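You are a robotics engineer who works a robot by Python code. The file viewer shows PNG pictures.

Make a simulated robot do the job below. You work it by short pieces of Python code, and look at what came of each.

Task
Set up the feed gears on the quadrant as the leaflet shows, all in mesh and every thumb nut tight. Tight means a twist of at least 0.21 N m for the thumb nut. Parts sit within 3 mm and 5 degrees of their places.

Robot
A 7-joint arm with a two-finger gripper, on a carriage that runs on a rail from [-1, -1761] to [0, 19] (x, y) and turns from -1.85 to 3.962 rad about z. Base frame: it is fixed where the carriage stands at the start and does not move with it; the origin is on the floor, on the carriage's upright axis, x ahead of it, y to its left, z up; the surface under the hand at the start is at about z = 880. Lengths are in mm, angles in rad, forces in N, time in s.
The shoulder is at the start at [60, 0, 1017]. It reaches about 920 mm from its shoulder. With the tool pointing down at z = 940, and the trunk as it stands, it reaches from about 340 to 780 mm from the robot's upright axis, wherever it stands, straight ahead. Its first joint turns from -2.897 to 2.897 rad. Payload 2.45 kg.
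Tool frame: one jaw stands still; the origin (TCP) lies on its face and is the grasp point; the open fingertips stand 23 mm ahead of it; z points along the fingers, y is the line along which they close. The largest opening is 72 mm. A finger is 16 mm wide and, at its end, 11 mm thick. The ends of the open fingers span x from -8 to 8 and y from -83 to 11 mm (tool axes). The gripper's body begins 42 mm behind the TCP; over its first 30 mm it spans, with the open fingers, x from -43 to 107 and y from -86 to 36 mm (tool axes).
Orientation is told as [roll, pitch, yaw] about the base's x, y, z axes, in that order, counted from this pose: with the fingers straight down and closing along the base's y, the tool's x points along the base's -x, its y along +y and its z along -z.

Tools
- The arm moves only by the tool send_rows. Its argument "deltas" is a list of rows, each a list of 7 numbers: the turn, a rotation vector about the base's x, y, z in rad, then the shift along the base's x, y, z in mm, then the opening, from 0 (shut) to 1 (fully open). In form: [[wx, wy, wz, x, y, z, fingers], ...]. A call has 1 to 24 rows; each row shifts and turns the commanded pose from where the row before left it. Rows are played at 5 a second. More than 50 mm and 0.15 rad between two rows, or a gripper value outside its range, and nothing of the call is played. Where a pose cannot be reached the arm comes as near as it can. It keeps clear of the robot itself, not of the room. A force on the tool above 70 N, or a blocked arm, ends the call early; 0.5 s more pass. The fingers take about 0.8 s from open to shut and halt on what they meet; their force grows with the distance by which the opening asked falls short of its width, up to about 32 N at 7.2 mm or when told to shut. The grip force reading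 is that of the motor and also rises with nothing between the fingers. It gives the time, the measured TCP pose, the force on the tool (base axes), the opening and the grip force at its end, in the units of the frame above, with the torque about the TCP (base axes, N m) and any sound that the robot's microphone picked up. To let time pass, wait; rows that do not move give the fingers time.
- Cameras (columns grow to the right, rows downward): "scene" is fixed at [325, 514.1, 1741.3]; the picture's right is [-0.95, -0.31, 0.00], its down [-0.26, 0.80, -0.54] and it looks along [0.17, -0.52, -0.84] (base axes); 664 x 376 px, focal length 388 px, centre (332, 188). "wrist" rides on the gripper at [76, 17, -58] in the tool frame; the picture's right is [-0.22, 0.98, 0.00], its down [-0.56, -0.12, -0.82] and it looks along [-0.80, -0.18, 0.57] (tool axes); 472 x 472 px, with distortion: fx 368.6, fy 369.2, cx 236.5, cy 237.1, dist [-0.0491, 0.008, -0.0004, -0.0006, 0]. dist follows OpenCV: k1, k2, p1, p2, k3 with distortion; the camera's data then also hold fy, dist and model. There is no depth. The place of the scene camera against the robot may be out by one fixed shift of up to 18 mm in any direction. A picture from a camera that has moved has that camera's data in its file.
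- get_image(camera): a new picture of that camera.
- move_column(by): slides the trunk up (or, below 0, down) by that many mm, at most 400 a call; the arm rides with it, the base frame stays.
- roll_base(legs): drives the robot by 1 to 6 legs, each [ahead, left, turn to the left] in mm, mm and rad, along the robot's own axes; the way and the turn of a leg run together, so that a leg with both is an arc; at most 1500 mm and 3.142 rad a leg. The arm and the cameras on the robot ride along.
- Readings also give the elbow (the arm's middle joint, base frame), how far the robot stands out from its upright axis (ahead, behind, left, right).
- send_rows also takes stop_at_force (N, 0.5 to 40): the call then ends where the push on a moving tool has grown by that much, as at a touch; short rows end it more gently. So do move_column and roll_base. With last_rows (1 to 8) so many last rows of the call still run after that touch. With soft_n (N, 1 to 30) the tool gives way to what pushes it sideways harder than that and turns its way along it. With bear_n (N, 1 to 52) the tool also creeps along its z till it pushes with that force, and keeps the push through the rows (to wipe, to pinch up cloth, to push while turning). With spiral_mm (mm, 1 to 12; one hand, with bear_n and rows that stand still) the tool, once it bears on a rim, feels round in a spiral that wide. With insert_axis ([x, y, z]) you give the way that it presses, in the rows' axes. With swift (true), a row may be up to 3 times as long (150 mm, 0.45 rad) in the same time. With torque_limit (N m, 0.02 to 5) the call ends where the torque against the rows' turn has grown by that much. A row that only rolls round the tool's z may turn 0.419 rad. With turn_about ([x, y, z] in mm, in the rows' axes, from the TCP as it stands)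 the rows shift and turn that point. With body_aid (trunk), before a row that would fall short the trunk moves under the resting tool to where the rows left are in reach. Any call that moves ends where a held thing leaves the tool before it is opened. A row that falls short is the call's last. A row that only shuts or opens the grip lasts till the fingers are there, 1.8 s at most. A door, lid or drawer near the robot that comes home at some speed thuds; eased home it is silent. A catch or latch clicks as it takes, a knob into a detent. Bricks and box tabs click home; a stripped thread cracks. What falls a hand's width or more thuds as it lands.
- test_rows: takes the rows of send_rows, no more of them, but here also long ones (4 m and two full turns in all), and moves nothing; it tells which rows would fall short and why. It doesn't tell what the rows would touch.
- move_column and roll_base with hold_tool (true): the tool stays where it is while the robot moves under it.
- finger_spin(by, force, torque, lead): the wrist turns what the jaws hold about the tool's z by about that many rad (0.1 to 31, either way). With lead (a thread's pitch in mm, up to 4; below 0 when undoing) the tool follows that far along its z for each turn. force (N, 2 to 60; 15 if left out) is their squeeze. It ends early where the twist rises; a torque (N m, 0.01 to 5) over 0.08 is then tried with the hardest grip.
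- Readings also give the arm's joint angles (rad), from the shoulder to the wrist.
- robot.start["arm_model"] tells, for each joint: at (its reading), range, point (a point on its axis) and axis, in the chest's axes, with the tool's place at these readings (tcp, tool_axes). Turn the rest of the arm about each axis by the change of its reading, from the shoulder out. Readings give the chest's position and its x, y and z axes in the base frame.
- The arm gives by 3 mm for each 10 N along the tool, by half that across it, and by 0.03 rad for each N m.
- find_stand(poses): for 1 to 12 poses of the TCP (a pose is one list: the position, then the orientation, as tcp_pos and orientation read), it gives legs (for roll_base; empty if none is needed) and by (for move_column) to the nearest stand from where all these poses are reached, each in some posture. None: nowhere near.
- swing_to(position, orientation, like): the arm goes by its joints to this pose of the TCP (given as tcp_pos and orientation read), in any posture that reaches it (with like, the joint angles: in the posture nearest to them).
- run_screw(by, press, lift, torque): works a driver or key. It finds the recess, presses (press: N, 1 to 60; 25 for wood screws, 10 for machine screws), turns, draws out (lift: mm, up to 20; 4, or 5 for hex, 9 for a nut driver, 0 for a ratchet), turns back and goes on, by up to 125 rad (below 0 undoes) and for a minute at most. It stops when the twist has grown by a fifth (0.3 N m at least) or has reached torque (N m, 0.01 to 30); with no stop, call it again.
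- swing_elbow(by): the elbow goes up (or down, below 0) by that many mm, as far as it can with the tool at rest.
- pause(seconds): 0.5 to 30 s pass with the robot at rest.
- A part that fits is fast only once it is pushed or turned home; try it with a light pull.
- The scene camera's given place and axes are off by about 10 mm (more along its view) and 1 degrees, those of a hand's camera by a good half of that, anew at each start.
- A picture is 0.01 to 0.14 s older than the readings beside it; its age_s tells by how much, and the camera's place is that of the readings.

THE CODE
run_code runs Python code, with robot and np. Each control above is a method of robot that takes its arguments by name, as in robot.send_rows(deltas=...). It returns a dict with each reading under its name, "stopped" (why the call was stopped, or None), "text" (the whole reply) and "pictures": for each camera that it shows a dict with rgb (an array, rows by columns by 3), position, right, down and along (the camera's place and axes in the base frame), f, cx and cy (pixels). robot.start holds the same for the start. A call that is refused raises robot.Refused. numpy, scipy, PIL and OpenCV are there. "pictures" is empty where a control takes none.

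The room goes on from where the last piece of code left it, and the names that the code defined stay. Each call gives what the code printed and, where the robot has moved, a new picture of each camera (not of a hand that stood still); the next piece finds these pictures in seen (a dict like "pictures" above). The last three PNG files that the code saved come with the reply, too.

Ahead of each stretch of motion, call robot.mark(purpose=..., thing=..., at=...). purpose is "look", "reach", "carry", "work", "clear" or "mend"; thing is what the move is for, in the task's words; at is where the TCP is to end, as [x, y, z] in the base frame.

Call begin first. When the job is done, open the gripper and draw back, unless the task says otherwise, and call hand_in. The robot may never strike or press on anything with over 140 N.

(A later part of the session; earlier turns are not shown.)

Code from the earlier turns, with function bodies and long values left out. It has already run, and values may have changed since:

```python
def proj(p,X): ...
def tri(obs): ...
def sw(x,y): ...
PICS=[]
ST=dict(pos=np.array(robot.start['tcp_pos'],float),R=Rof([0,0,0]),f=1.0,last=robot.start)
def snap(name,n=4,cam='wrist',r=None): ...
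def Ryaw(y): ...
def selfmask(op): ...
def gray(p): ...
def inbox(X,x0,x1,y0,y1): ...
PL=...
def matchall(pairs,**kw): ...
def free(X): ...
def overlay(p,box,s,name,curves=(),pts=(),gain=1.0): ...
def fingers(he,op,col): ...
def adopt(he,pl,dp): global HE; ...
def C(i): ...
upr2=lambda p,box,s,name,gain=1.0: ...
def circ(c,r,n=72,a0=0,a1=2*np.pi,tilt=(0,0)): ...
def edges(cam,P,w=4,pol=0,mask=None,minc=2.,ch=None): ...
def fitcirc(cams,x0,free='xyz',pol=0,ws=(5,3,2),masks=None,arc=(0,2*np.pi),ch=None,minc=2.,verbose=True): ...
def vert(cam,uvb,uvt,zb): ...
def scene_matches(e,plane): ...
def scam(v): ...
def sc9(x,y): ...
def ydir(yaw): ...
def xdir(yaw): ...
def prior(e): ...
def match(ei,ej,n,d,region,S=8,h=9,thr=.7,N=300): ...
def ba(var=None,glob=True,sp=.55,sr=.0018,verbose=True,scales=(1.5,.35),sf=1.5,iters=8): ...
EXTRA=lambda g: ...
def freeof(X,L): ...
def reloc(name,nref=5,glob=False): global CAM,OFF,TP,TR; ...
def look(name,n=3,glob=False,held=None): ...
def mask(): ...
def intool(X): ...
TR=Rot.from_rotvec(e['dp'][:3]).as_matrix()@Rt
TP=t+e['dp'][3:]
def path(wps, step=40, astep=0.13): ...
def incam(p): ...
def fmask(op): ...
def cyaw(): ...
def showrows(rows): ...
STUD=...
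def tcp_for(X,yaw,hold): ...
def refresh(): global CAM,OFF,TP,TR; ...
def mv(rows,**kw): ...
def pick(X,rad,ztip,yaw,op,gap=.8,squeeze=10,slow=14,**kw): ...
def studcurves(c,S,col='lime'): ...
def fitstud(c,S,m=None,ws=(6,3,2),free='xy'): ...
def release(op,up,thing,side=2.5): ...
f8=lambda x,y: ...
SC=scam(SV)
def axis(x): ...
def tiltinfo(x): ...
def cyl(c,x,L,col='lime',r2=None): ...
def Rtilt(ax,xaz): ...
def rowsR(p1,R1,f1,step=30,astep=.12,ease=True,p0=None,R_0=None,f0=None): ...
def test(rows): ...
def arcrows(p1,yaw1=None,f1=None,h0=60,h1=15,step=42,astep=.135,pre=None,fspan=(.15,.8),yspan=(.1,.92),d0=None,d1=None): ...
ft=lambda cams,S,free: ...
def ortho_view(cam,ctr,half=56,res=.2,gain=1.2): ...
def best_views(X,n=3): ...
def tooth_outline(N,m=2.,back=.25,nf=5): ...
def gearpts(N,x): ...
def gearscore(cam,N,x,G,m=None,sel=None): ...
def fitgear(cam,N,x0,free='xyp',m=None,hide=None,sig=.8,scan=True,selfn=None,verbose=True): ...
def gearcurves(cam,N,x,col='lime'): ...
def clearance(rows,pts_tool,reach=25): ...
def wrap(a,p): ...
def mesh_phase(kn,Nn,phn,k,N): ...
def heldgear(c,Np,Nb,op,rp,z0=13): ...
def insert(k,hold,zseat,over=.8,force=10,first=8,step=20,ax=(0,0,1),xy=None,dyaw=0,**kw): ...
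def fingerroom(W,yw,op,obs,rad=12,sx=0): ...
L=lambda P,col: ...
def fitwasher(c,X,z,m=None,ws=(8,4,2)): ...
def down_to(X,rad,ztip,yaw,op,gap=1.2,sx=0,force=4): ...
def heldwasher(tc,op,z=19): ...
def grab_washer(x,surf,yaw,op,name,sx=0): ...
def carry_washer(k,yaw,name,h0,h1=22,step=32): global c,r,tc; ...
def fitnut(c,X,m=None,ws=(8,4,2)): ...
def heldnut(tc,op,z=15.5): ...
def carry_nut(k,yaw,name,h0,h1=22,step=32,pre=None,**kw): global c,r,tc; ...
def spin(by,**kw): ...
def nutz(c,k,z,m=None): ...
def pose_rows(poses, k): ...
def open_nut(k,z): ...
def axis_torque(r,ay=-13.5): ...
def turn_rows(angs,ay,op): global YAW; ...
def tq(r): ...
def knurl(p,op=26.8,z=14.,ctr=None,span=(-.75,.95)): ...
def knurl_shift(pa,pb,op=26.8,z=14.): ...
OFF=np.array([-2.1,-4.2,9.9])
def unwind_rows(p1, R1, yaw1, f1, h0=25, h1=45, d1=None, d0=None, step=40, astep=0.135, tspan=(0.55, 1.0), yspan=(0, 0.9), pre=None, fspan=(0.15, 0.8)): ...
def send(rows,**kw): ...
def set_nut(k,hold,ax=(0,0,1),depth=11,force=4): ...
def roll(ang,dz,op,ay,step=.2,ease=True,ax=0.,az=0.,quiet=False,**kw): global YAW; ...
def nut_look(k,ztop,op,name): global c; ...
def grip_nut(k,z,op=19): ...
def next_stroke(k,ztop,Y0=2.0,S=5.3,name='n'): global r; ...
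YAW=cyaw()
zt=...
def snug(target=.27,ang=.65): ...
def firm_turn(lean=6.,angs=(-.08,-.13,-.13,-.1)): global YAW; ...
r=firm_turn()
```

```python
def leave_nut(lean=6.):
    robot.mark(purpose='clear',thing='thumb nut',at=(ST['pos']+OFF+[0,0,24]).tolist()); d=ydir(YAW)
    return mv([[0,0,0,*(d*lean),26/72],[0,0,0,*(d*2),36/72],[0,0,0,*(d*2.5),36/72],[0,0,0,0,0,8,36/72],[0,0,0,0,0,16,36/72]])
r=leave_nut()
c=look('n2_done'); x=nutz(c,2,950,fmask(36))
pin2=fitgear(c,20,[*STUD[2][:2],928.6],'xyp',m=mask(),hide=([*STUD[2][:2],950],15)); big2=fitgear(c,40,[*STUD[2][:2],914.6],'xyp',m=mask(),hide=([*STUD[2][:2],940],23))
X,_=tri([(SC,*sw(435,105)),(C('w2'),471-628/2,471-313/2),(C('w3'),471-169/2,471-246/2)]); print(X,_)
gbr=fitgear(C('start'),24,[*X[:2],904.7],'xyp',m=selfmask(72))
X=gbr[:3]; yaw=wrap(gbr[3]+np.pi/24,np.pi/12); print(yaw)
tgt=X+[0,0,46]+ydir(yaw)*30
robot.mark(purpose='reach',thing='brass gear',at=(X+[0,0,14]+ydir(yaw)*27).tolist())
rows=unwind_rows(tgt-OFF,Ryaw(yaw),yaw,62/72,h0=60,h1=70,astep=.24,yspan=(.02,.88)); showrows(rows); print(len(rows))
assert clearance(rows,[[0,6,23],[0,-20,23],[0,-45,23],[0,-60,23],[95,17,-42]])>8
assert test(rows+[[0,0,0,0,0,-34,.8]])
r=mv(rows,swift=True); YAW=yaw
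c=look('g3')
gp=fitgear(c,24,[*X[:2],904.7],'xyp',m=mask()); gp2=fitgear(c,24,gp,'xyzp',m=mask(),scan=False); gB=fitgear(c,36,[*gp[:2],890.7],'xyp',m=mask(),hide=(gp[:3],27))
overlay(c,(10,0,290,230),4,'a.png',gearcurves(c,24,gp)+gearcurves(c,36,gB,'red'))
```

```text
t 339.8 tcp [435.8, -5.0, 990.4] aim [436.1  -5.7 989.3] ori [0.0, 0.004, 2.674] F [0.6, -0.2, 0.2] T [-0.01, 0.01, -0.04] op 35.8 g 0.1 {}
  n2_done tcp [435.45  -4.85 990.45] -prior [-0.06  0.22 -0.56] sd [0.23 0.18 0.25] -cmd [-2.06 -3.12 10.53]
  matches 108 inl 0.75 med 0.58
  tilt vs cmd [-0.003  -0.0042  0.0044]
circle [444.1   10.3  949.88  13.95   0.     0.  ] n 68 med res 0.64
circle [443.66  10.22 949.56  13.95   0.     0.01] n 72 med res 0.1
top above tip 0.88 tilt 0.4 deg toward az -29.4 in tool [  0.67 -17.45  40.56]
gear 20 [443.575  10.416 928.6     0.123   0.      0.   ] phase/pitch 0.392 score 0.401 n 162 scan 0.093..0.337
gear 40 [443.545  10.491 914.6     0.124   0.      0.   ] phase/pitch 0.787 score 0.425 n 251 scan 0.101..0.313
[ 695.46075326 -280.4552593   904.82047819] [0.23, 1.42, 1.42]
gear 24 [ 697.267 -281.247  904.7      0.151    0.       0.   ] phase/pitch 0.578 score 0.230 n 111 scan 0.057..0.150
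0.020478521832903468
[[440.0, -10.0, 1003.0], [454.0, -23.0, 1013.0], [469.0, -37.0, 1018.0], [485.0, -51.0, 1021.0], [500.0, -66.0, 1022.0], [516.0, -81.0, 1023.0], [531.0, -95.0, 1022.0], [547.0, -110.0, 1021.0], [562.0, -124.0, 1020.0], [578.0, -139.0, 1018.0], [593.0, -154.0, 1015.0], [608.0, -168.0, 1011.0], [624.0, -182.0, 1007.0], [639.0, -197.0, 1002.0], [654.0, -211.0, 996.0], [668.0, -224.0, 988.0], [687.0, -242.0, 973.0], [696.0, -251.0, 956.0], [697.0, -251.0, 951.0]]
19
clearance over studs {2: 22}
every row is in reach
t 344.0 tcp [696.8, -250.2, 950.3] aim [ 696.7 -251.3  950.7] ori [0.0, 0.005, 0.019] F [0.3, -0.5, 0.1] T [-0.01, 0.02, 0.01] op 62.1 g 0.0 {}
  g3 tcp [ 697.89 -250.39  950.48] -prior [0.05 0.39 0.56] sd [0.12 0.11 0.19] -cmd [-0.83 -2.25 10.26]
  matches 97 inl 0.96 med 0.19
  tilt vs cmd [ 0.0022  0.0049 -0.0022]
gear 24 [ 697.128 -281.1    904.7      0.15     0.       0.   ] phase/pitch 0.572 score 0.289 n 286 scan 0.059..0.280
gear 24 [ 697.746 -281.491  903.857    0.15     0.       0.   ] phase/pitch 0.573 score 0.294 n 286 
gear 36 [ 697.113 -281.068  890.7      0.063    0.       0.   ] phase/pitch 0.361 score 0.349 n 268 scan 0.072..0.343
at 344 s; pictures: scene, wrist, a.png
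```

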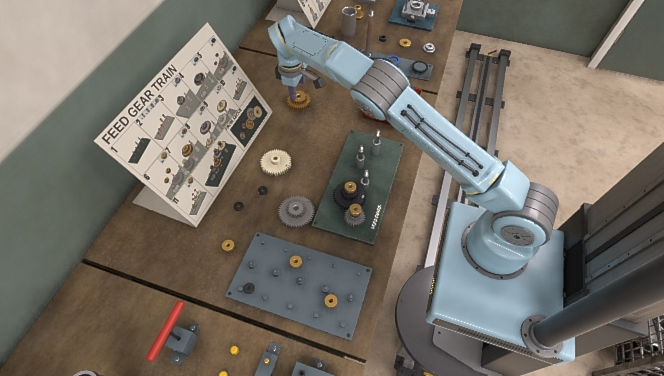

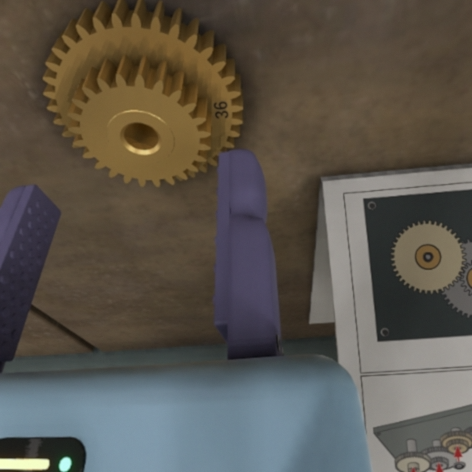

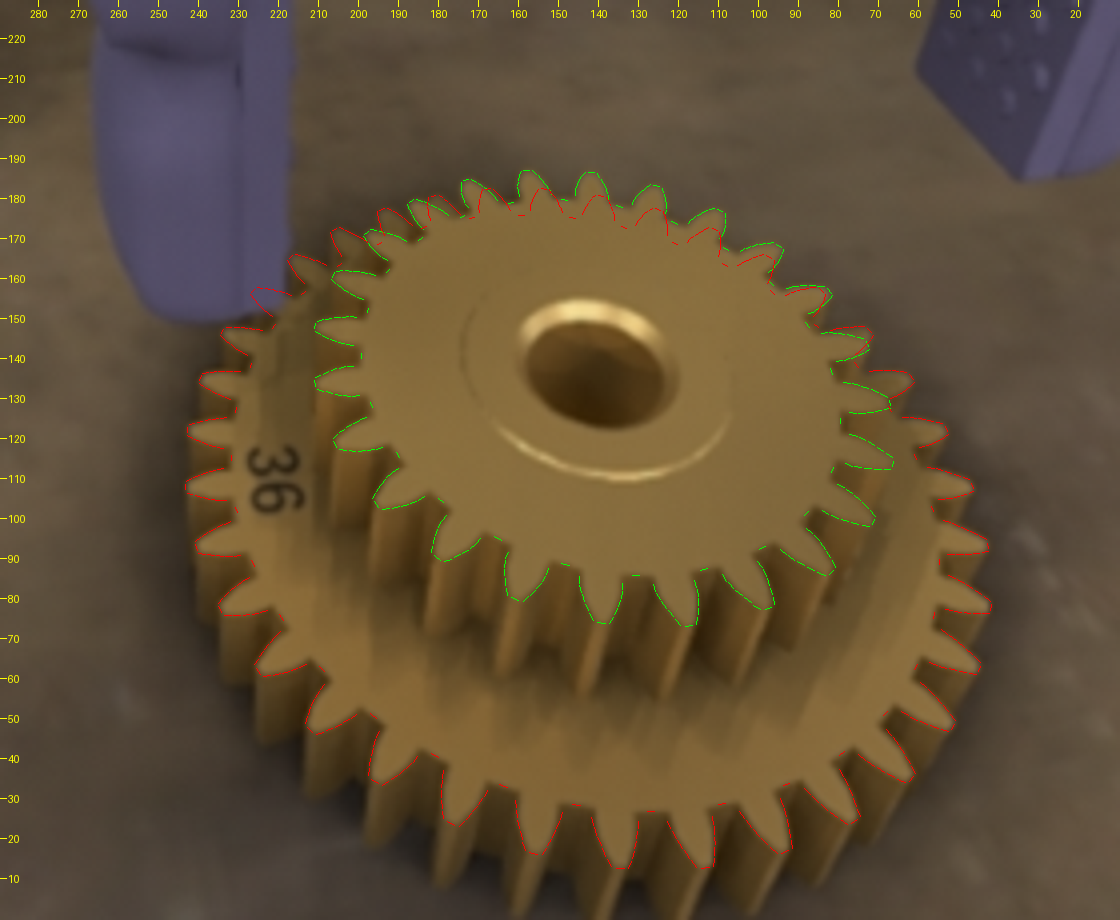

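```python
r=pick(gp,25.9,895.8,yaw,60,slow=12)
assert 49<r['opening']<53
ph=mesh_phase(2,20,pin2[3],3,36); yaw2=yaw+.06+wrap(ph-gB[3]-.06,np.pi/18); print('phase wanted',ph,'yaw',yaw2)
yaw=yaw2
HOLD=np.array([0,-25.3,14+25.3])
tgt=tcp_for(STUD[3]+[0,0,26],yaw,HOLD)
robot.mark(purpose='carry',thing='brass gear',at=tcp_for([*STUD[3][:2],916.5],yaw,HOLD).tolist())
rows=arcrows(tgt-OFF,yaw,h0=220,h1=70); showrows(rows); assert test(rows)
assert clearance(rows,[HOLD],reach=50)>10
r=mv(rows); YAW=yaw
c=look('g3h',held=(39,10,41))
a,b=heldgear(c,24,36,r['opening'],26,z0=14)
pin2n=fitgear(c,20,[*STUD[2][:2],928.6],'xyp',m=mask(),hide=([*STUD[2][:2],950],15))
overlay(c,(0,0,400,280),3,'a.png',gearcurves(c,24,a)+gearcurves(c,36,b,'red')+gearcurves(c,20,pin2n,'cyan')+studcurves(c,STUD[3])+studcurves(c,STUD[4]),gain=1.3)
```

```text
t 345.2 tcp [695.4, -255.7, 919.3] aim [ 696.6 -254.4  918.8] ori [0.0, 0.004, 0.019] F [-0.3, -0.1, -0.2] T [0.0, 0.0, 0.01] op 59.6 g 0.0 {}
t 346.0 tcp [695.5, -255.8, 919.2] aim [ 696.6 -254.4  918.8] ori [-0.001, 0.004, 0.019] F [-0.1, 0.3, -0.2] T [0.0, -0.01, -0.01] op 50.7 g 28.9 {}
phase wanted 0.13356198583829987 yaw 0.09105320863505643
[[696.0, -254.0, 940.0], [688.0, -247.0, 978.0], [674.0, -235.0, 1012.0], [652.0, -217.0, 1039.0], [627.0, -195.0, 1059.0], [599.0, -171.0, 1072.0], [570.0, -146.0, 1080.0], [540.0, -121.0, 1084.0], [511.0, -95.0, 1083.0], [481.0, -70.0, 1078.0], [452.0, -45.0, 1069.0], [426.0, -23.0, 1051.0], [416.0, -15.0, 1034.0], [416.0, -14.0, 1028.0]]
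every row is in reach
clearance over studs {4: 39, 3: 26}
t 349.2 tcp [414.4, -14.7, 1027.9] aim [ 415.6  -14.  1028.3] ori [0.001, 0.002, 0.093] F [-0.6, 0.2, -5.4] T [0.13, 0.06, 0.0] op 50.7 g 28.3 {}
  g3h tcp [ 415.36  -14.88 1028.37] -prior [-0.33  0.23  0.31] sd [0.15 0.19 0.31] -cmd [-1.05 -3.14 10.36]
  matches 340 inl 0.71 med 0.36
  tilt vs cmd [ 0.0015  0.0012 -0.0007]
gear 24 [ 418.879  -40.273 1014.327    0.22     0.       0.   ] phase/pitch 0.840 score 0.294 n 152 scan 0.067..0.149
gear 24 [ 419.023  -40.296 1014.2      0.221    0.       0.   ] phase/pitch 0.846 score 0.287 n 156 
gear 36 [ 418.891  -40.182 1000.2      0.136    0.       0.   ] phase/pitch 0.779 score 0.304 n 174 scan 0.067..0.293
gear 36 [419.059 -40.234 999.953   0.137   0.      0.   ] phase/pitch 0.782 score 0.306 n 174 
in tool [ -1.37 -25.66  14.13] [ -1.42 -25.63  28.37]
gear 20 [444.3    10.189 928.6     0.118   0.      0.   ] phase/pitch 0.375 score 0.320 n 115 scan 0.075..0.304
at 349 s; pictures: scene, wrist, a.png
```

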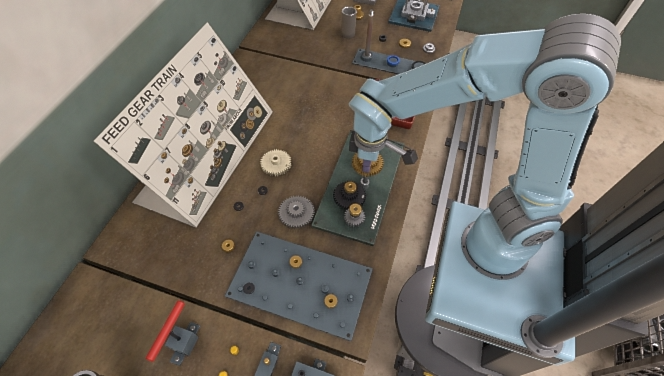

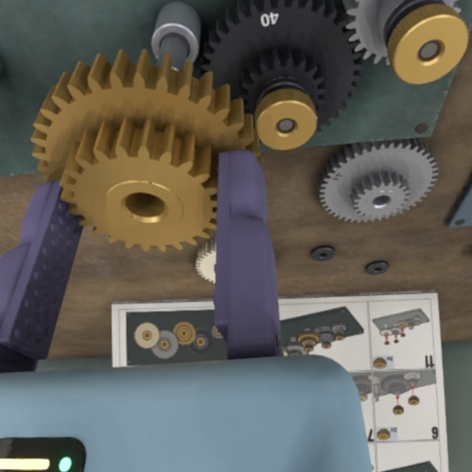

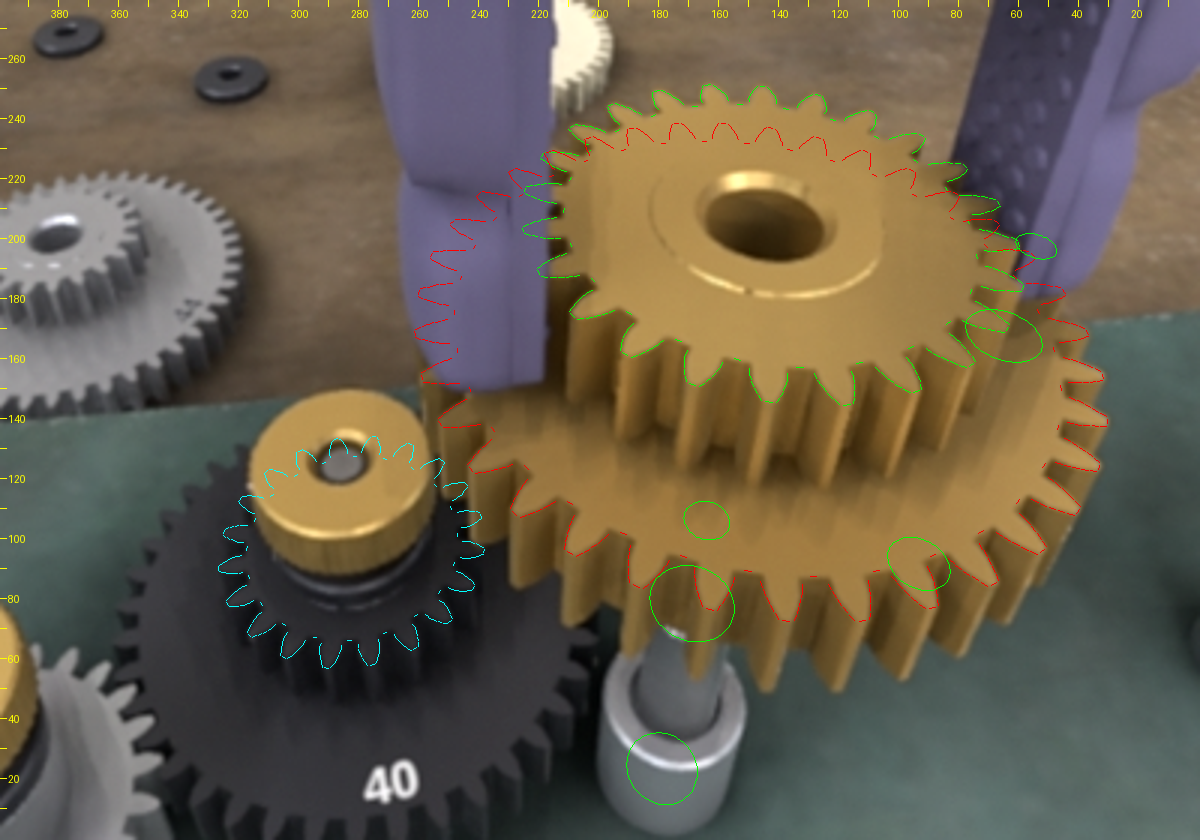

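```python
ph=mesh_phase(2,20,(pin2n[3]+pin2[3])/2,3,36); dy=wrap(ph-b[3],np.pi/18); print(ph,dy)
HOLD=np.array([-1.0,-25.5,39.1])
r=insert(3,HOLD,917,over=0,dyaw=dy,first=13); YAW=cyaw()
c=look('g3s',held=(39,-20,41)); print('bottom',TP+TR@HOLD)
a,b=heldgear(c,24,36,r['opening'],26,z0=14)
overlay(c,(0,0,400,280),3,'a.png',gain=1.3)
```

```text
0.13504495103611952 -0.0015008424408534116
corr [-0.72  1.04  0.  ] rot [-0.0015 -0.0012 -0.0015] dz -72.3
t 352.4 tcp [414.9, -12.1, 957.3] aim [414.7 -13.9 956.1] ori [-0.004, 0.0, 0.092] F [-1.1, -0.8, -3.7] T [0.09, 0.07, -0.05] op 50.7 g 28.9 {}
  g3s tcp [414.93 -13.29 957.27] -prior [-0.09 -0.72  0.44] sd [0.24 0.17 0.28] -cmd [-0.79 -2.55 11.56]
  matches 139 inl 0.5 med 1.0
  tilt vs cmd [-0.0023  0.0011 -0.0001]
bottom [418.20728757 -38.74671059 918.26827937]
gear 24 [418.457 -38.675 943.368   0.222   0.      0.   ] phase/pitch 0.850 score 0.275 n 152 scan 0.077..0.162
gear 24 [418.459 -38.676 943.368   0.222   0.      0.   ] phase/pitch 0.850 score 0.274 n 156 
gear 36 [418.379 -38.546 929.368   0.138   0.      0.   ] phase/pitch 0.793 score 0.331 n 174 scan 0.067..0.321
gear 36 [418.547 -38.627 929.143   0.138   0.      0.   ] phase/pitch 0.793 score 0.332 n 173 
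in tool [ -1.25 -25.55  14.  ] [ -1.35 -25.45  28.22]
at 352 s; pictures: scene, wrist, a.png
```

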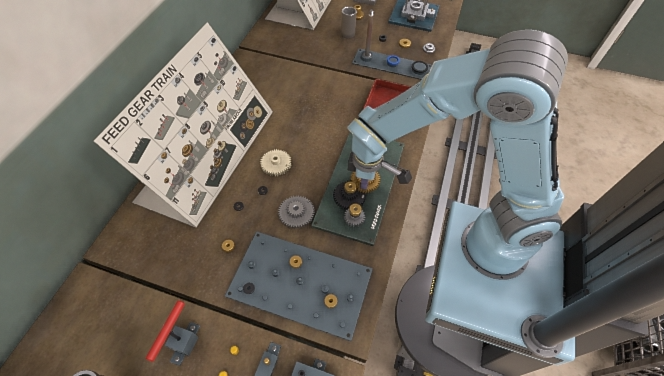

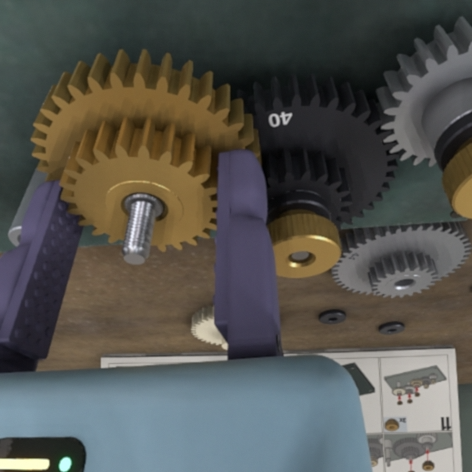

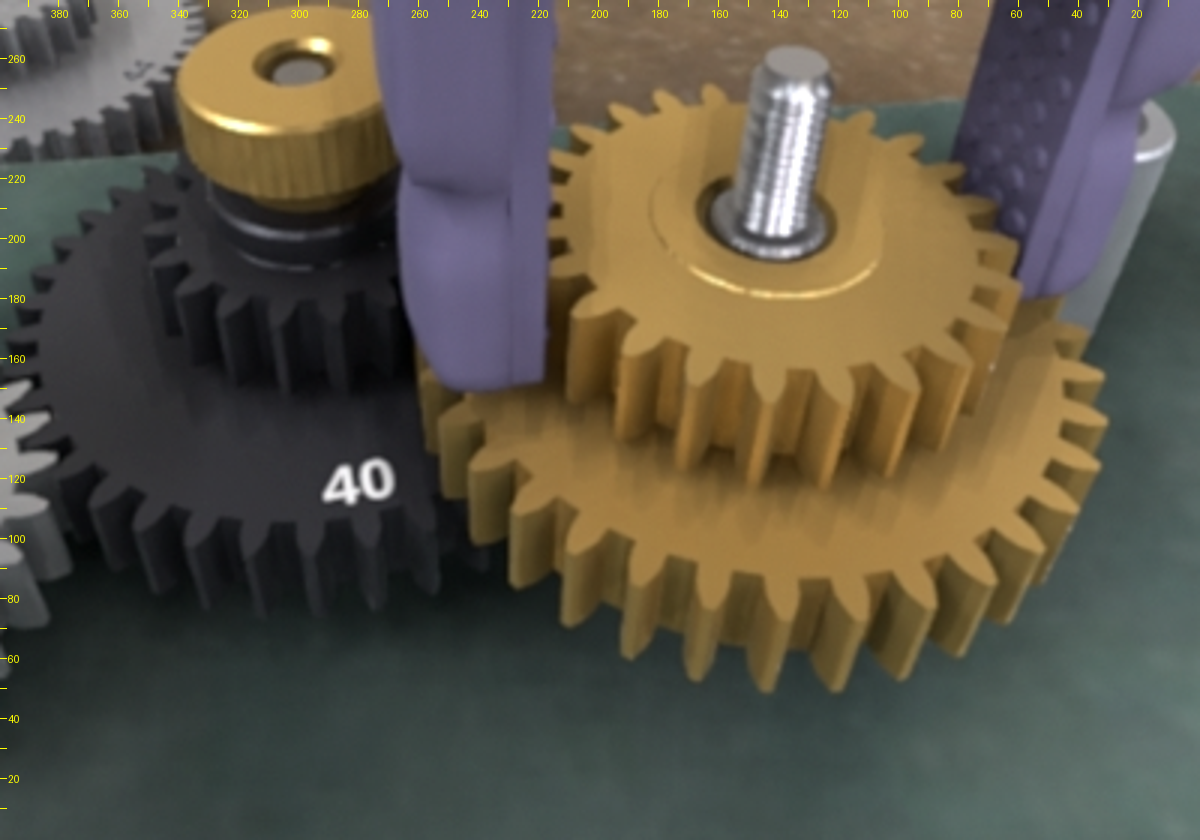

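```python
OFF=np.array([-1.,-2.8,11.]); pin3=a.copy()
release(59,46,'brass gear',side=1.8)
gg=fitgear(C('w2'),20,[559.5,87,904.7],'xyp',m=selfmask(72)); gg=fitgear(C('w3'),20,gg,'xyp',m=selfmask(72))
X=gg[:3]; yaw=.1+wrap(gg[3]+np.pi/20-.1,np.pi/10); print(yaw)
tgt=X+[0,0,46]+ydir(yaw)*26
robot.mark(purpose='reach',thing='large grey gear',at=(X+[0,0,14]+ydir(yaw)*23).tolist())
rows=arcrows(tgt-OFF,yaw,54/72,h0=30,h1=80,step=36); showrows(rows)
assert clearance(rows,[[0,6,23],[0,-20,23],[0,-45,23],[0,-60,23],[95,17,-42]])>8
assert test(rows)
r=mv(rows); YAW=yaw
def offquad(X):
    ok=np.ones(len(X),bool)
    for k,R_ in((1,40),(2,58),(3,58),(4,60),(5,50)): ok&=np.hypot(X[:,0]-STUD[k][0],X[:,1]-STUD[k][1])>R_
    return ok
PL['quad'][2]=lambda X:inbox(X,352,510,-222,110)&offquad(X)
c=look('g4')
gp=fitgear(c,20,[*X[:2],904.7],'xyp',m=mask()); gp2=fitgear(c,20,gp,'xyzp',m=mask(),scan=False); gB=fitgear(c,44,[*gp[:2],890.7],'xyp',m=mask(),hide=(gp[:3],23))
overlay(c,(10,0,290,230),4,'a.png',gearcurves(c,20,gp)+gearcurves(c,44,gB,'red'))
```

```text
t 354.0 tcp [412.9, -11.5, 1002.4] aim [ 414.5  -11.7 1002.7] ori [-0.004, 0.0, 0.092] F [0.5, 0.6, -0.6] T [0.0, 0.02, -0.01] op 58.7 g 0.1 {}
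gear 20 [559.882  86.584 904.7     0.158   0.      0.   ] phase/pitch 0.502 score 0.242 n 240 scan 0.076..0.220
gear 20 [560.248  86.4   904.7     0.159   0.      0.   ] phase/pitch 0.505 score 0.219 n 240 scan 0.078..0.212
0.0015147993094601075
[[424.0, -4.0, 1014.0], [447.0, 16.0, 1020.0], [471.0, 37.0, 1020.0], [495.0, 57.0, 1016.0], [518.0, 77.0, 1008.0], [540.0, 95.0, 995.0], [556.0, 109.0, 972.0], [560.0, 112.0, 955.0], [560.0, 112.0, 951.0]]
clearance over studs {3: 20, 2: 42, 1: 103}
every row is in reach
t 356.3 tcp [560.0, 111.9, 950.6] aim [560.2 112.4 950.7] ori [-0.001, 0.007, 0.004] F [0.5, 0.1, -0.3] T [0.02, 0.01, -0.05] op 54.6 g 0.1 {}
  g4 tcp [560.02 111.71 950.2 ] -prior [ 0.16  0.44 -0.09] sd [0.15 0.1  0.19] -cmd [-1.2  -3.45 10.49]
  matches 456 inl 0.97 med 0.18
  tilt vs cmd [-0.0006  0.0045  0.002 ]
gear 20 [560.364  87.081 904.7     0.157   0.      0.   ] phase/pitch 0.498 score 0.274 n 234 scan 0.065..0.175
gear 20 [561.064  86.72  903.748   0.158   0.      0.   ] phase/pitch 0.504 score 0.279 n 230 
gear 44 [560.337  87.125 890.7     0.1     0.      0.   ] phase/pitch 0.702 score 0.384 n 397 scan 0.066..0.382
at 356 s; pictures: scene, wrist, a.png
```

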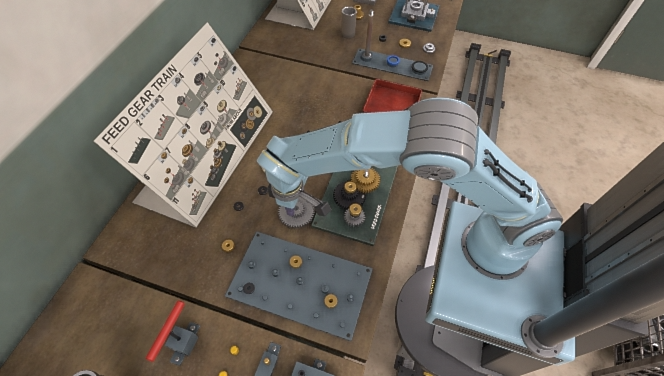

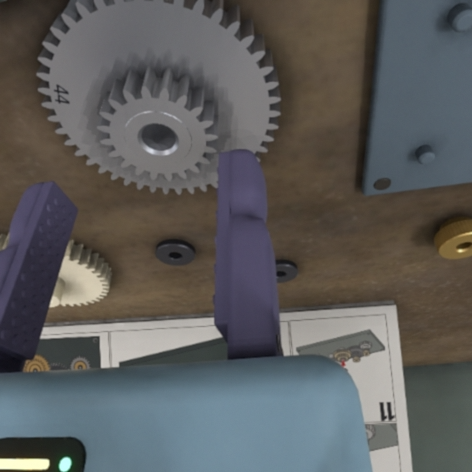

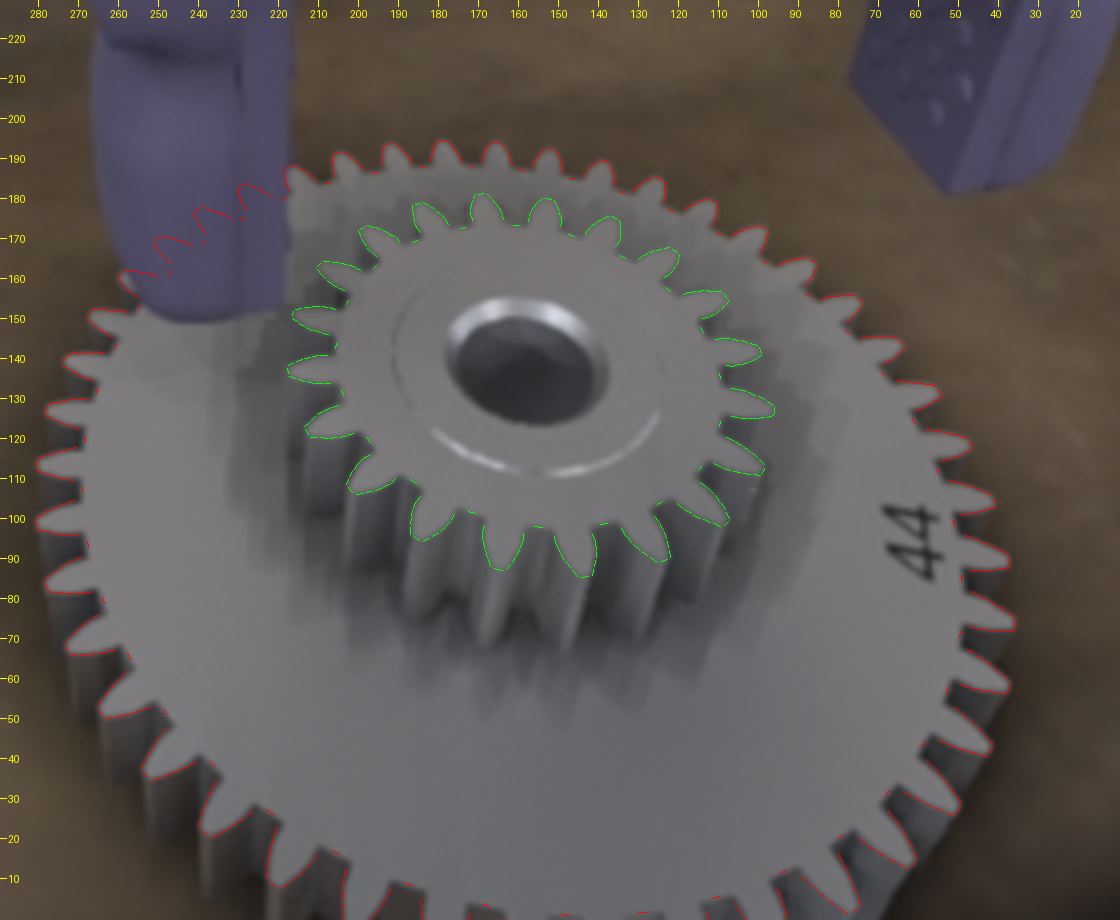

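```python
r=pick(gp,21.9,895.8,yaw,52,slow=12)
assert 41<r['opening']<45
ph=mesh_phase(3,24,pin3[3],4,44); yaw2=yaw+.07+wrap(ph-gB[3]-.07,np.pi/22); print('phase wanted',ph,'yaw',yaw2)
yaw=yaw2
HOLD=np.array([0,-21.4,14+25.3])
tgt=tcp_for(STUD[4]+[0,0,28],yaw,HOLD)
robot.mark(purpose='carry',thing='large grey gear',at=tcp_for([*STUD[4][:2],930.7],yaw,HOLD).tolist())
rows=arcrows(tgt-OFF,yaw,h0=190,h1=40,pre=[(ST['pos']+[0,0,14],None)]); showrows(rows); assert test(rows)
assert clearance(rows,[HOLD],reach=64)>10
r=mv(rows); YAW=yaw
c=look('g4h',held=(47,10,41))
a,b=heldgear(c,20,44,r['opening'],22,z0=14)
pin3n=fitgear(c,24,[*STUD[3][:2],942.6],'xyp',m=mask(),hide=([*STUD[3][:2],963],5))
overlay(c,(0,0,400,280),3,'a.png',gearcurves(c,20,a)+gearcurves(c,44,b,'red')+gearcurves(c,24,pin3n,'cyan')+studcurves(c,STUD[3])[:2]+studcurves(c,STUD[4])+studcurves(c,STUD[5])+studcurves(c,STUD[2])[:1],gain=1.2)
```

```text
t 357.2 tcp [560.9, 110.3, 918.6] aim [560.3 109.8 918.8] ori [-0.001, 0.007, 0.004] F [0.1, -0.2, 0.7] T [-0.01, -0.01, 0.0] op 52.2 g 0.1 {}
t 358.0 tcp [560.8, 109.8, 919.0] aim [560.3 109.8 918.8] ori [-0.001, 0.007, 0.004] F [1.0, -0.3, 1.2] T [-0.04, 0.02, -0.03] op 42.7 g 28.4 {}
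phase wanted 0.13607104939646608 yaw 0.03740092822539727
[[560.0, 110.0, 933.0], [560.0, 109.0, 954.0], [556.0, 102.0, 992.0], [547.0, 87.0, 1026.0], [533.0, 64.0, 1053.0], [515.0, 34.0, 1070.0], [496.0, 1.0, 1077.0], [477.0, -32.0, 1075.0], [458.0, -63.0, 1063.0], [450.0, -77.0, 1050.0], [449.0, -78.0, 1044.0]]
every row is in reach
clearance over studs {2: 85, 4: 28, 3: 54, 5: 14}
t 360.6 tcp [447.9, -77.6, 1044.4] aim [ 449.1  -77.9 1044. ] ori [0.002, -0.001, 0.037] F [-0.2, 0.3, -6.5] T [0.16, 0.0, 0.0] op 42.7 g 27.8 {}
  g4h tcp [ 448.87  -77.44 1044.64] -prior [0.32 0.28 0.15] sd [0.25 0.28 0.39] -cmd [-1.44 -3.   11.13]
  matches 128 inl 0.94 med 0.21
  tilt vs cmd [ 0.0019 -0.0033 -0.0005]
gear 20 [ 451.117  -99.266 1030.606    0.185    0.       0.   ] phase/pitch 0.590 score 0.250 n 120 scan 0.063..0.106
gear 20 [ 450.913  -99.158 1030.807    0.188    0.       0.   ] phase/pitch 0.597 score 0.249 n 123 
gear 44 [ 450.75   -98.98  1016.807    0.13     0.       0.   ] phase/pitch 0.912 score 0.318 n 342 scan 0.063..0.300
gear 44 [ 450.724  -98.96  1016.837    0.13     0.       0.   ] phase/pitch 0.912 score 0.319 n 339 
in tool [ -1.19 -21.8   13.8 ] [ -0.96 -21.62  27.77]
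gear 24 [418.217 -38.873 942.6     0.221   0.      0.   ] phase/pitch 0.845 score 0.343 n 59 scan 0.051..0.319
at 361 s; pictures: scene, wrist, a.png
```

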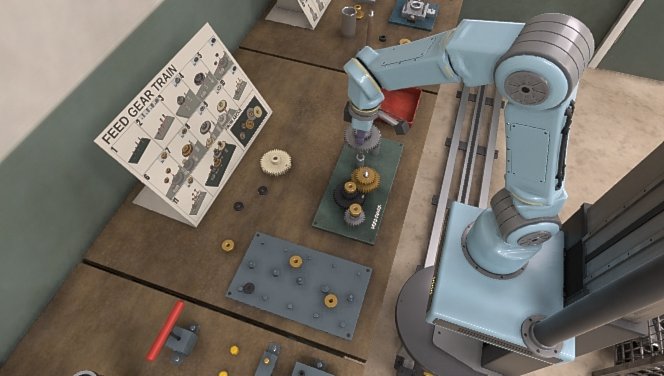

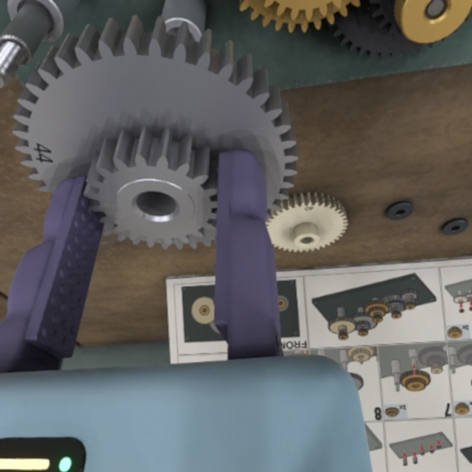

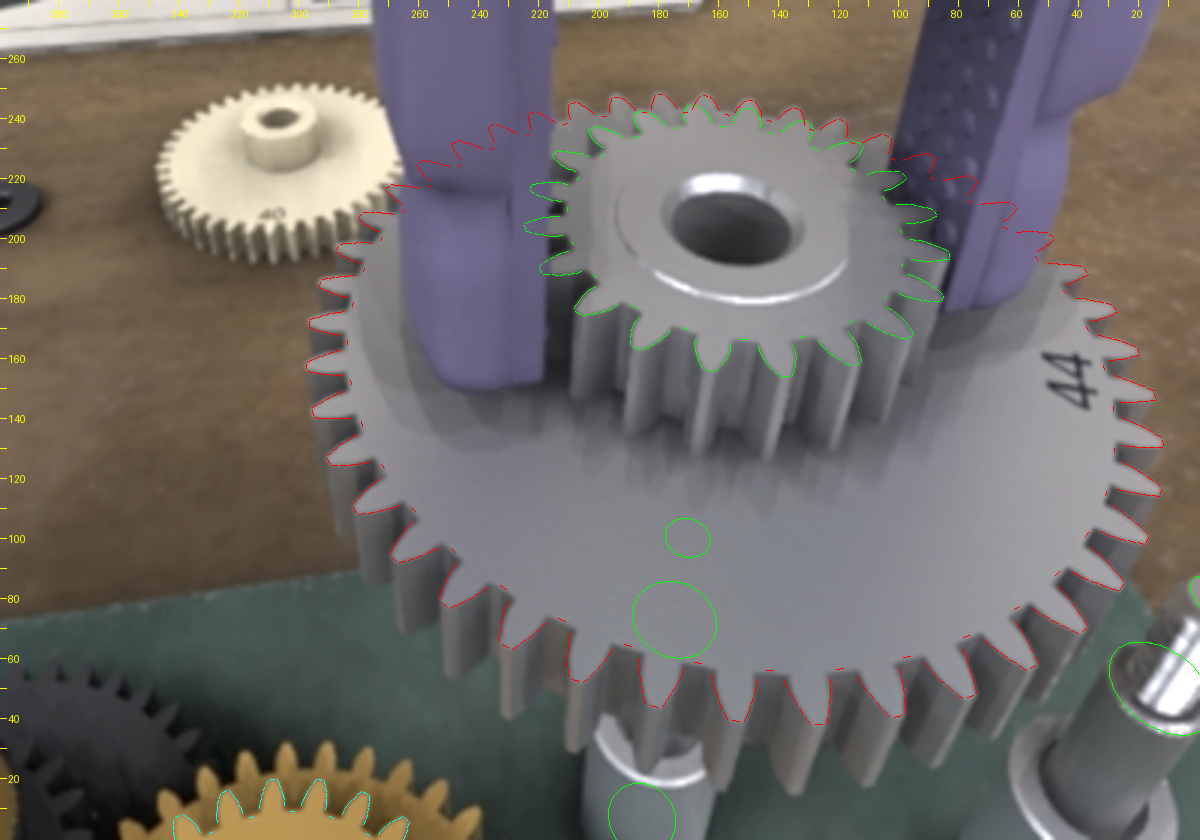

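```python
STUD[4][2]=977.;STUD[5][2]=991.
ph=mesh_phase(3,24,pin3n[3],4,44); dy=wrap(ph-b[3],np.pi/22); print(ph,dy)
HOLD=np.array([-.8,-21.55,38.8])
r=insert(4,HOLD,931,over=0,dyaw=dy,first=14); YAW=cyaw()
c=look('g4s',held=(47,-20,41)); print('bottom',TP+TR@HOLD)
a,b=heldgear(c,20,44,r['opening'],22,z0=14)
overlay(c,(0,0,400,280),3,'a.png',studcurves(c,STUD[4])[:2]+studcurves(c,STUD[3])[:2],gain=1.2)
```

```text
0.1368146612354446 0.006526705893707158
corr [-0.64 -0.34  0.  ] rot [-0.0019  0.0033  0.0065] dz -74.8
t 363.9 tcp [447.9, -76.8, 970.3] aim [448.3 -77.7 969.8] ori [-0.002, 0.007, 0.045] F [-0.2, 3.1, -4.6] T [0.19, -0.02, -0.03] op 42.7 g 27.7 {}
  g4s tcp [449.   -78.09 970.7 ] -prior [ 0.53 -0.4   0.88] sd [0.27 0.2  0.35] -cmd [-0.72 -3.35 11.98]
  matches 127 inl 0.95 med 0.14
  tilt vs cmd [-0.0011  0.0006  0.0009]
bottom [450.61185469 -99.70129058 931.95505741]
gear 20 [ 451.276 -100.013  956.757    0.191    0.       0.   ] phase/pitch 0.608 score 0.218 n 119 scan 0.071..0.117
gear 20 [ 451.326 -100.04   956.696    0.191    0.       0.   ] phase/pitch 0.609 score 0.214 n 125 
gear 44 [451.212 -99.823 942.696   0.142   0.      0.   ] phase/pitch 0.996 score 0.342 n 343 scan 0.069..0.317
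gear 44 [450.847 -99.642 943.155   0.143   0.      0.   ] phase/pitch 1.000 score 0.351 n 343 
in tool [ -1.4  -21.99  14.06] [ -0.99 -21.53  27.6 ]
at 364 s; pictures: scene, wrist, a.png
```

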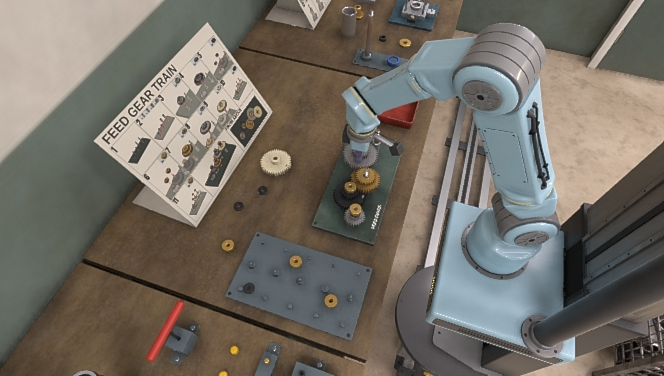

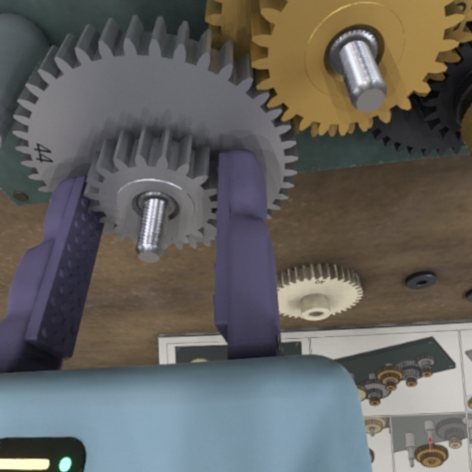

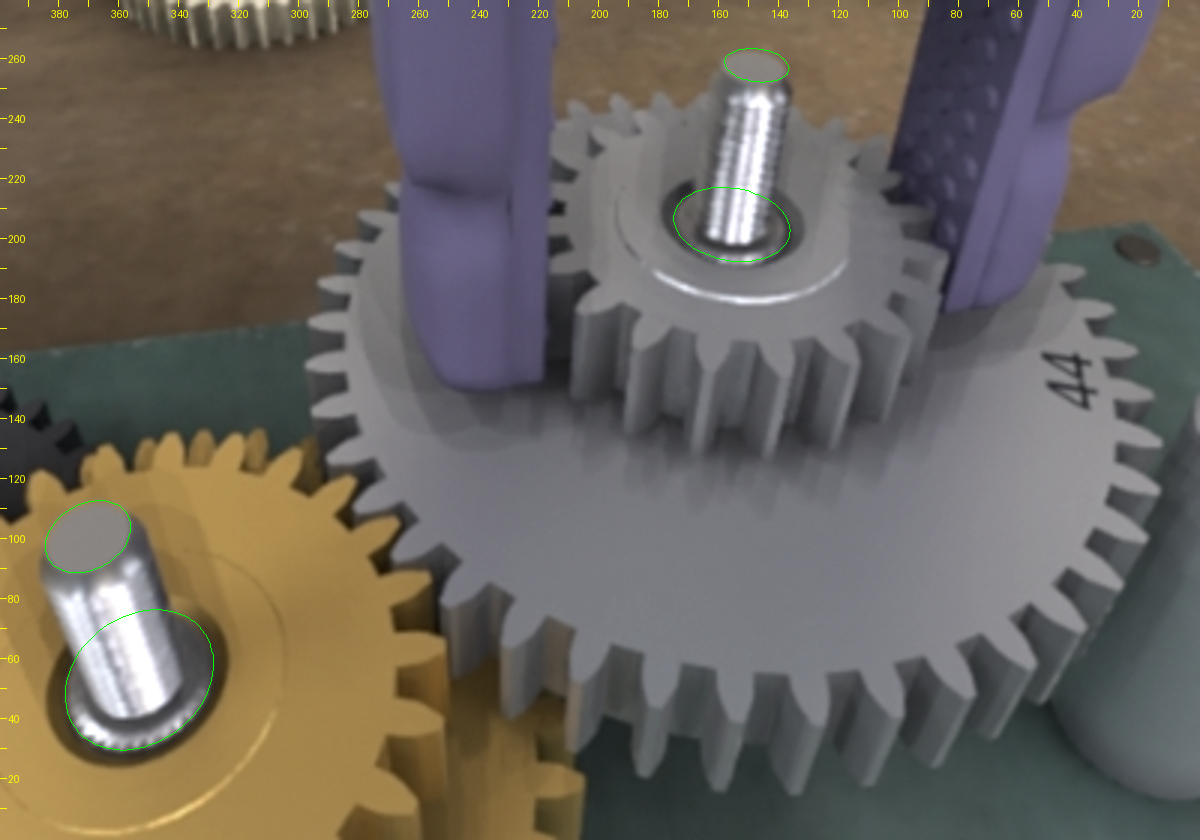

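```python
pin4=a.copy(); OFF=np.array([-.9,-3.2,11.3])
gc=fitgear(c,40,[669,-43,890.7],'xyp',m=mask())
release(52,46,'large grey gear')
X=np.array([*gc[:2],905.1]); yaw=0.05
tgt=X+[0,0,46]+ydir(yaw)*16
robot.mark(purpose='reach',thing='cream gear',at=(X+[0,0,13]+ydir(yaw)*13).tolist())
rows=arcrows(tgt-OFF,yaw,36/72,h0=25,h1=80,step=38); showrows(rows)
assert clearance(rows,[[0,6,23],[0,-20,23],[0,-45,23],[0,-60,23],[95,17,-42]])>8
assert test(rows)
r=mv(rows); YAW=yaw
c=look('g5')
gB=fitgear(c,40,[*X[:2],890.7],'xyp',m=mask(),hide=(X,13.5)); 
hb=fitcirc([c],[*gB[:2],905.1,12.55],'xy',pol=0,masks=[mask()],ws=(3,2),minc=1)
overlay(c,(50,0,310,230),4,'a.png',gearcurves(c,40,gB,'red')+[(proj(c,circ([*gB[:2],905.1],12.55)),'blue')],gain=.9)
```

```text
gear 40 [669.213 -40.4   890.7     0.133   0.      0.   ] phase/pitch 0.847 score 0.146 n 187 scan 0.070..0.116
t 365.5 tcp [448.7, -76.0, 1015.9] aim [ 448.7  -75.4 1016. ] ori [-0.002, 0.005, 0.046] F [-0.2, -0.2, -0.1] T [-0.02, 0.0, 0.0] op 51.9 g 0.1 {}
[[464.0, -72.0, 1025.0], [499.0, -64.0, 1028.0], [534.0, -56.0, 1026.0], [569.0, -48.0, 1021.0], [603.0, -40.0, 1012.0], [635.0, -32.0, 998.0], [661.0, -26.0, 975.0], [668.0, -24.0, 956.0], [668.0, -24.0, 951.0]]
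clearance over studs {4: 18, 3: 105}
every row is in reach
t 367.9 tcp [667.7, -24.0, 949.4] aim [668.4 -24.4 951.1] ori [0.002, 0.0, 0.046] F [1.2, 0.5, -1.0] T [-0.03, 0.01, 0.02] op 36.2 g 0.1 {}
  g5 tcp [668.04 -24.27 949.91] -prior [ 0.13 -0.01  0.76] sd [0.08 0.13 0.08] -cmd [-1.27 -3.03 10.1 ]
  matches 179 inl 0.95 med 0.17
  tilt vs cmd [ 0.0006 -0.0006 -0.0032]
gear 40 [670.267 -39.638 890.7     0.029   0.      0.   ] phase/pitch 0.185 score 0.403 n 346 scan 0.091..0.191
circle [669.87 -39.49 905.1   12.55   0.     0.  ] n 64 med res 0.27
at 368 s; pictures: scene, wrist, a.png
```

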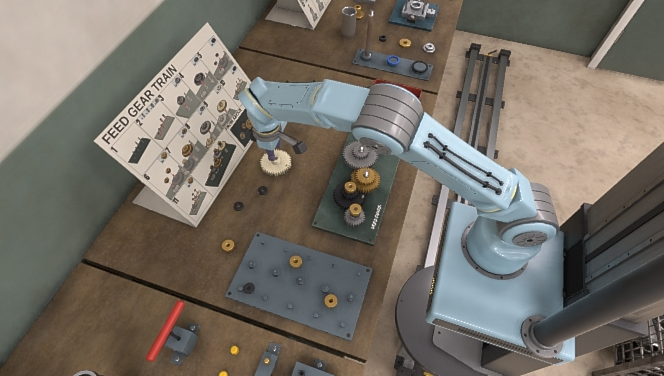

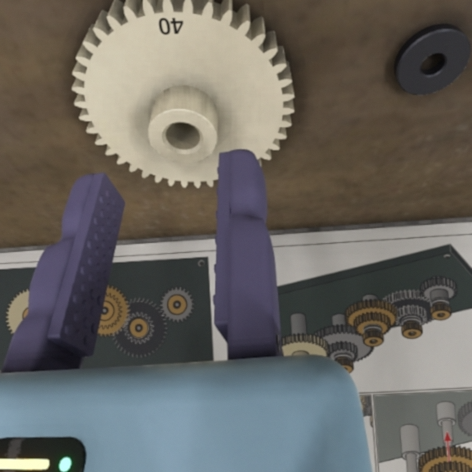

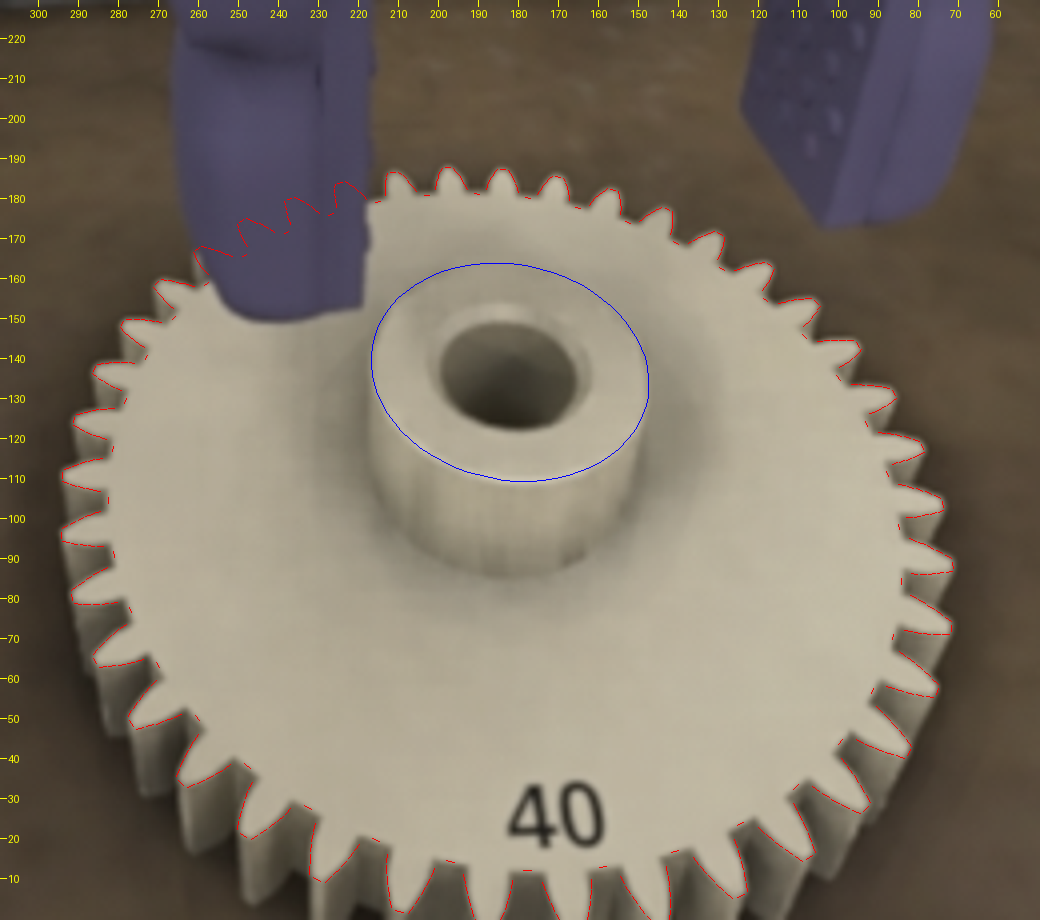

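```python
r=pick((gB[:3]+hb[:3])/2,12.8,895.8,yaw,34,slow=12)
assert 22<r['opening']<27
ph=mesh_phase(4,20,pin4[3],5,40); yaw=yaw+wrap(ph-gB[3],np.pi/20); print('phase wanted',ph,'yaw',yaw)
HOLD=np.array([0,-12.2,13.5+25.7])
tgt=tcp_for(STUD[5]+[0,0,26],yaw,HOLD)
robot.mark(purpose='carry',thing='cream gear',at=tcp_for([*STUD[5][:2],944.7],yaw,HOLD).tolist())
rows=arcrows(tgt-OFF,yaw,h0=190,h1=45); showrows(rows); assert test(rows)
assert clearance(rows,[HOLD],reach=54)>10
r=mv(rows); YAW=yaw
c=look('g5h',held=(43,10,41)); tc=incam(PICS[-1]['pic'])
top=TP+TR@[0,-12.2,13.5]
b=fitgear(c,40,[*top[:2],top[2]-14.4],'xyp',m=selfmask(24.5),hide=(top,13.5)); b=fitgear(c,40,b,'xyzp',m=selfmask(24.5),hide=(top,13.5),scan=False); print(intool(b[:3]))
b6=fitgear(c,40,b,'xyzpab',m=selfmask(24.5),hide=(top,13.5),scan=False); print(intool(b6[:3]))
pin4n=fitgear(c,20,[*STUD[4][:2],956.6],'xyp',m=mask(),hide=([*STUD[4][:2],977],5))
overlay(c,(30,0,430,280),3,'a.png',gearcurves(c,40,b,'red')+gearcurves(c,20,pin4n,'cyan')+studcurves(c,STUD[4])[:2]+studcurves(c,STUD[5]),gain=1.)
```

```text
t 369.2 tcp [668.9, -25.8, 918.0] aim [669.3 -26.  918.8] ori [0.002, 0.0, 0.046] F [0.1, -0.8, -0.7] T [-0.02, 0.01, 0.02] op 34.0 g 0.1 {}
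t 370.0 tcp [668.9, -25.9, 918.0] aim [669.3 -26.  918.8] ori [0.002, 0.0, 0.046] F [0.3, -0.4, -0.1] T [0.0, -0.02, -0.03] op 24.0 g 25.8 {}
phase wanted 0.03533479799795414 yaw 0.05623546496585874
[[668.0, -27.0, 941.0], [659.0, -31.0, 980.0], [641.0, -39.0, 1015.0], [614.0, -51.0, 1042.0], [582.0, -66.0, 1062.0], [547.0, -82.0, 1075.0], [511.0, -99.0, 1082.0], [475.0, -116.0, 1082.0], [439.0, -132.0, 1075.0], [422.0, -140.0, 1062.0], [421.0, -140.0, 1056.0]]
every row is in reach
clearance over studs {4: 52, 5: 26}
t 372.6 tcp [420.0, -141.5, 1055.7] aim [ 421.  -140.2 1056.2] ori [0.0, 0.001, 0.055] F [-0.1, -0.6, -1.0] T [0.03, 0.01, -0.01] op 24.0 g 25.7 {}
  g5h tcp [ 420.26 -141.27 1055.11] -prior [-0.1  -0.12  0.02] sd [0.13 0.24 0.34] -cmd [-2.05 -4.13  9.  ]
  matches 284 inl 0.98 med 0.15
  tilt vs cmd [-0.0009 -0.0007 -0.001 ]
gear 40 [ 421.407 -153.356 1027.219    0.037    0.       0.   ] phase/pitch 0.236 score 0.325 n 336 scan 0.079..0.275
gear 40 [ 421.469 -153.4   1027.132    0.037    0.       0.   ] phase/pitch 0.234 score 0.325 n 333 
[ -0.51660525 -12.15373976  27.98823962]
gear 40 [ 421.483 -153.408 1027.159    0.035   -0.005   -0.002] phase/pitch 0.224 score 0.328 n 333 
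[ -0.53082696 -12.16226512  27.96099534]
gear 20 [450.251 -99.525 956.6     0.197   0.      0.   ] phase/pitch 0.628 score 0.309 n 119 scan 0.063..0.287
at 373 s; pictures: scene, wrist, a.png
```

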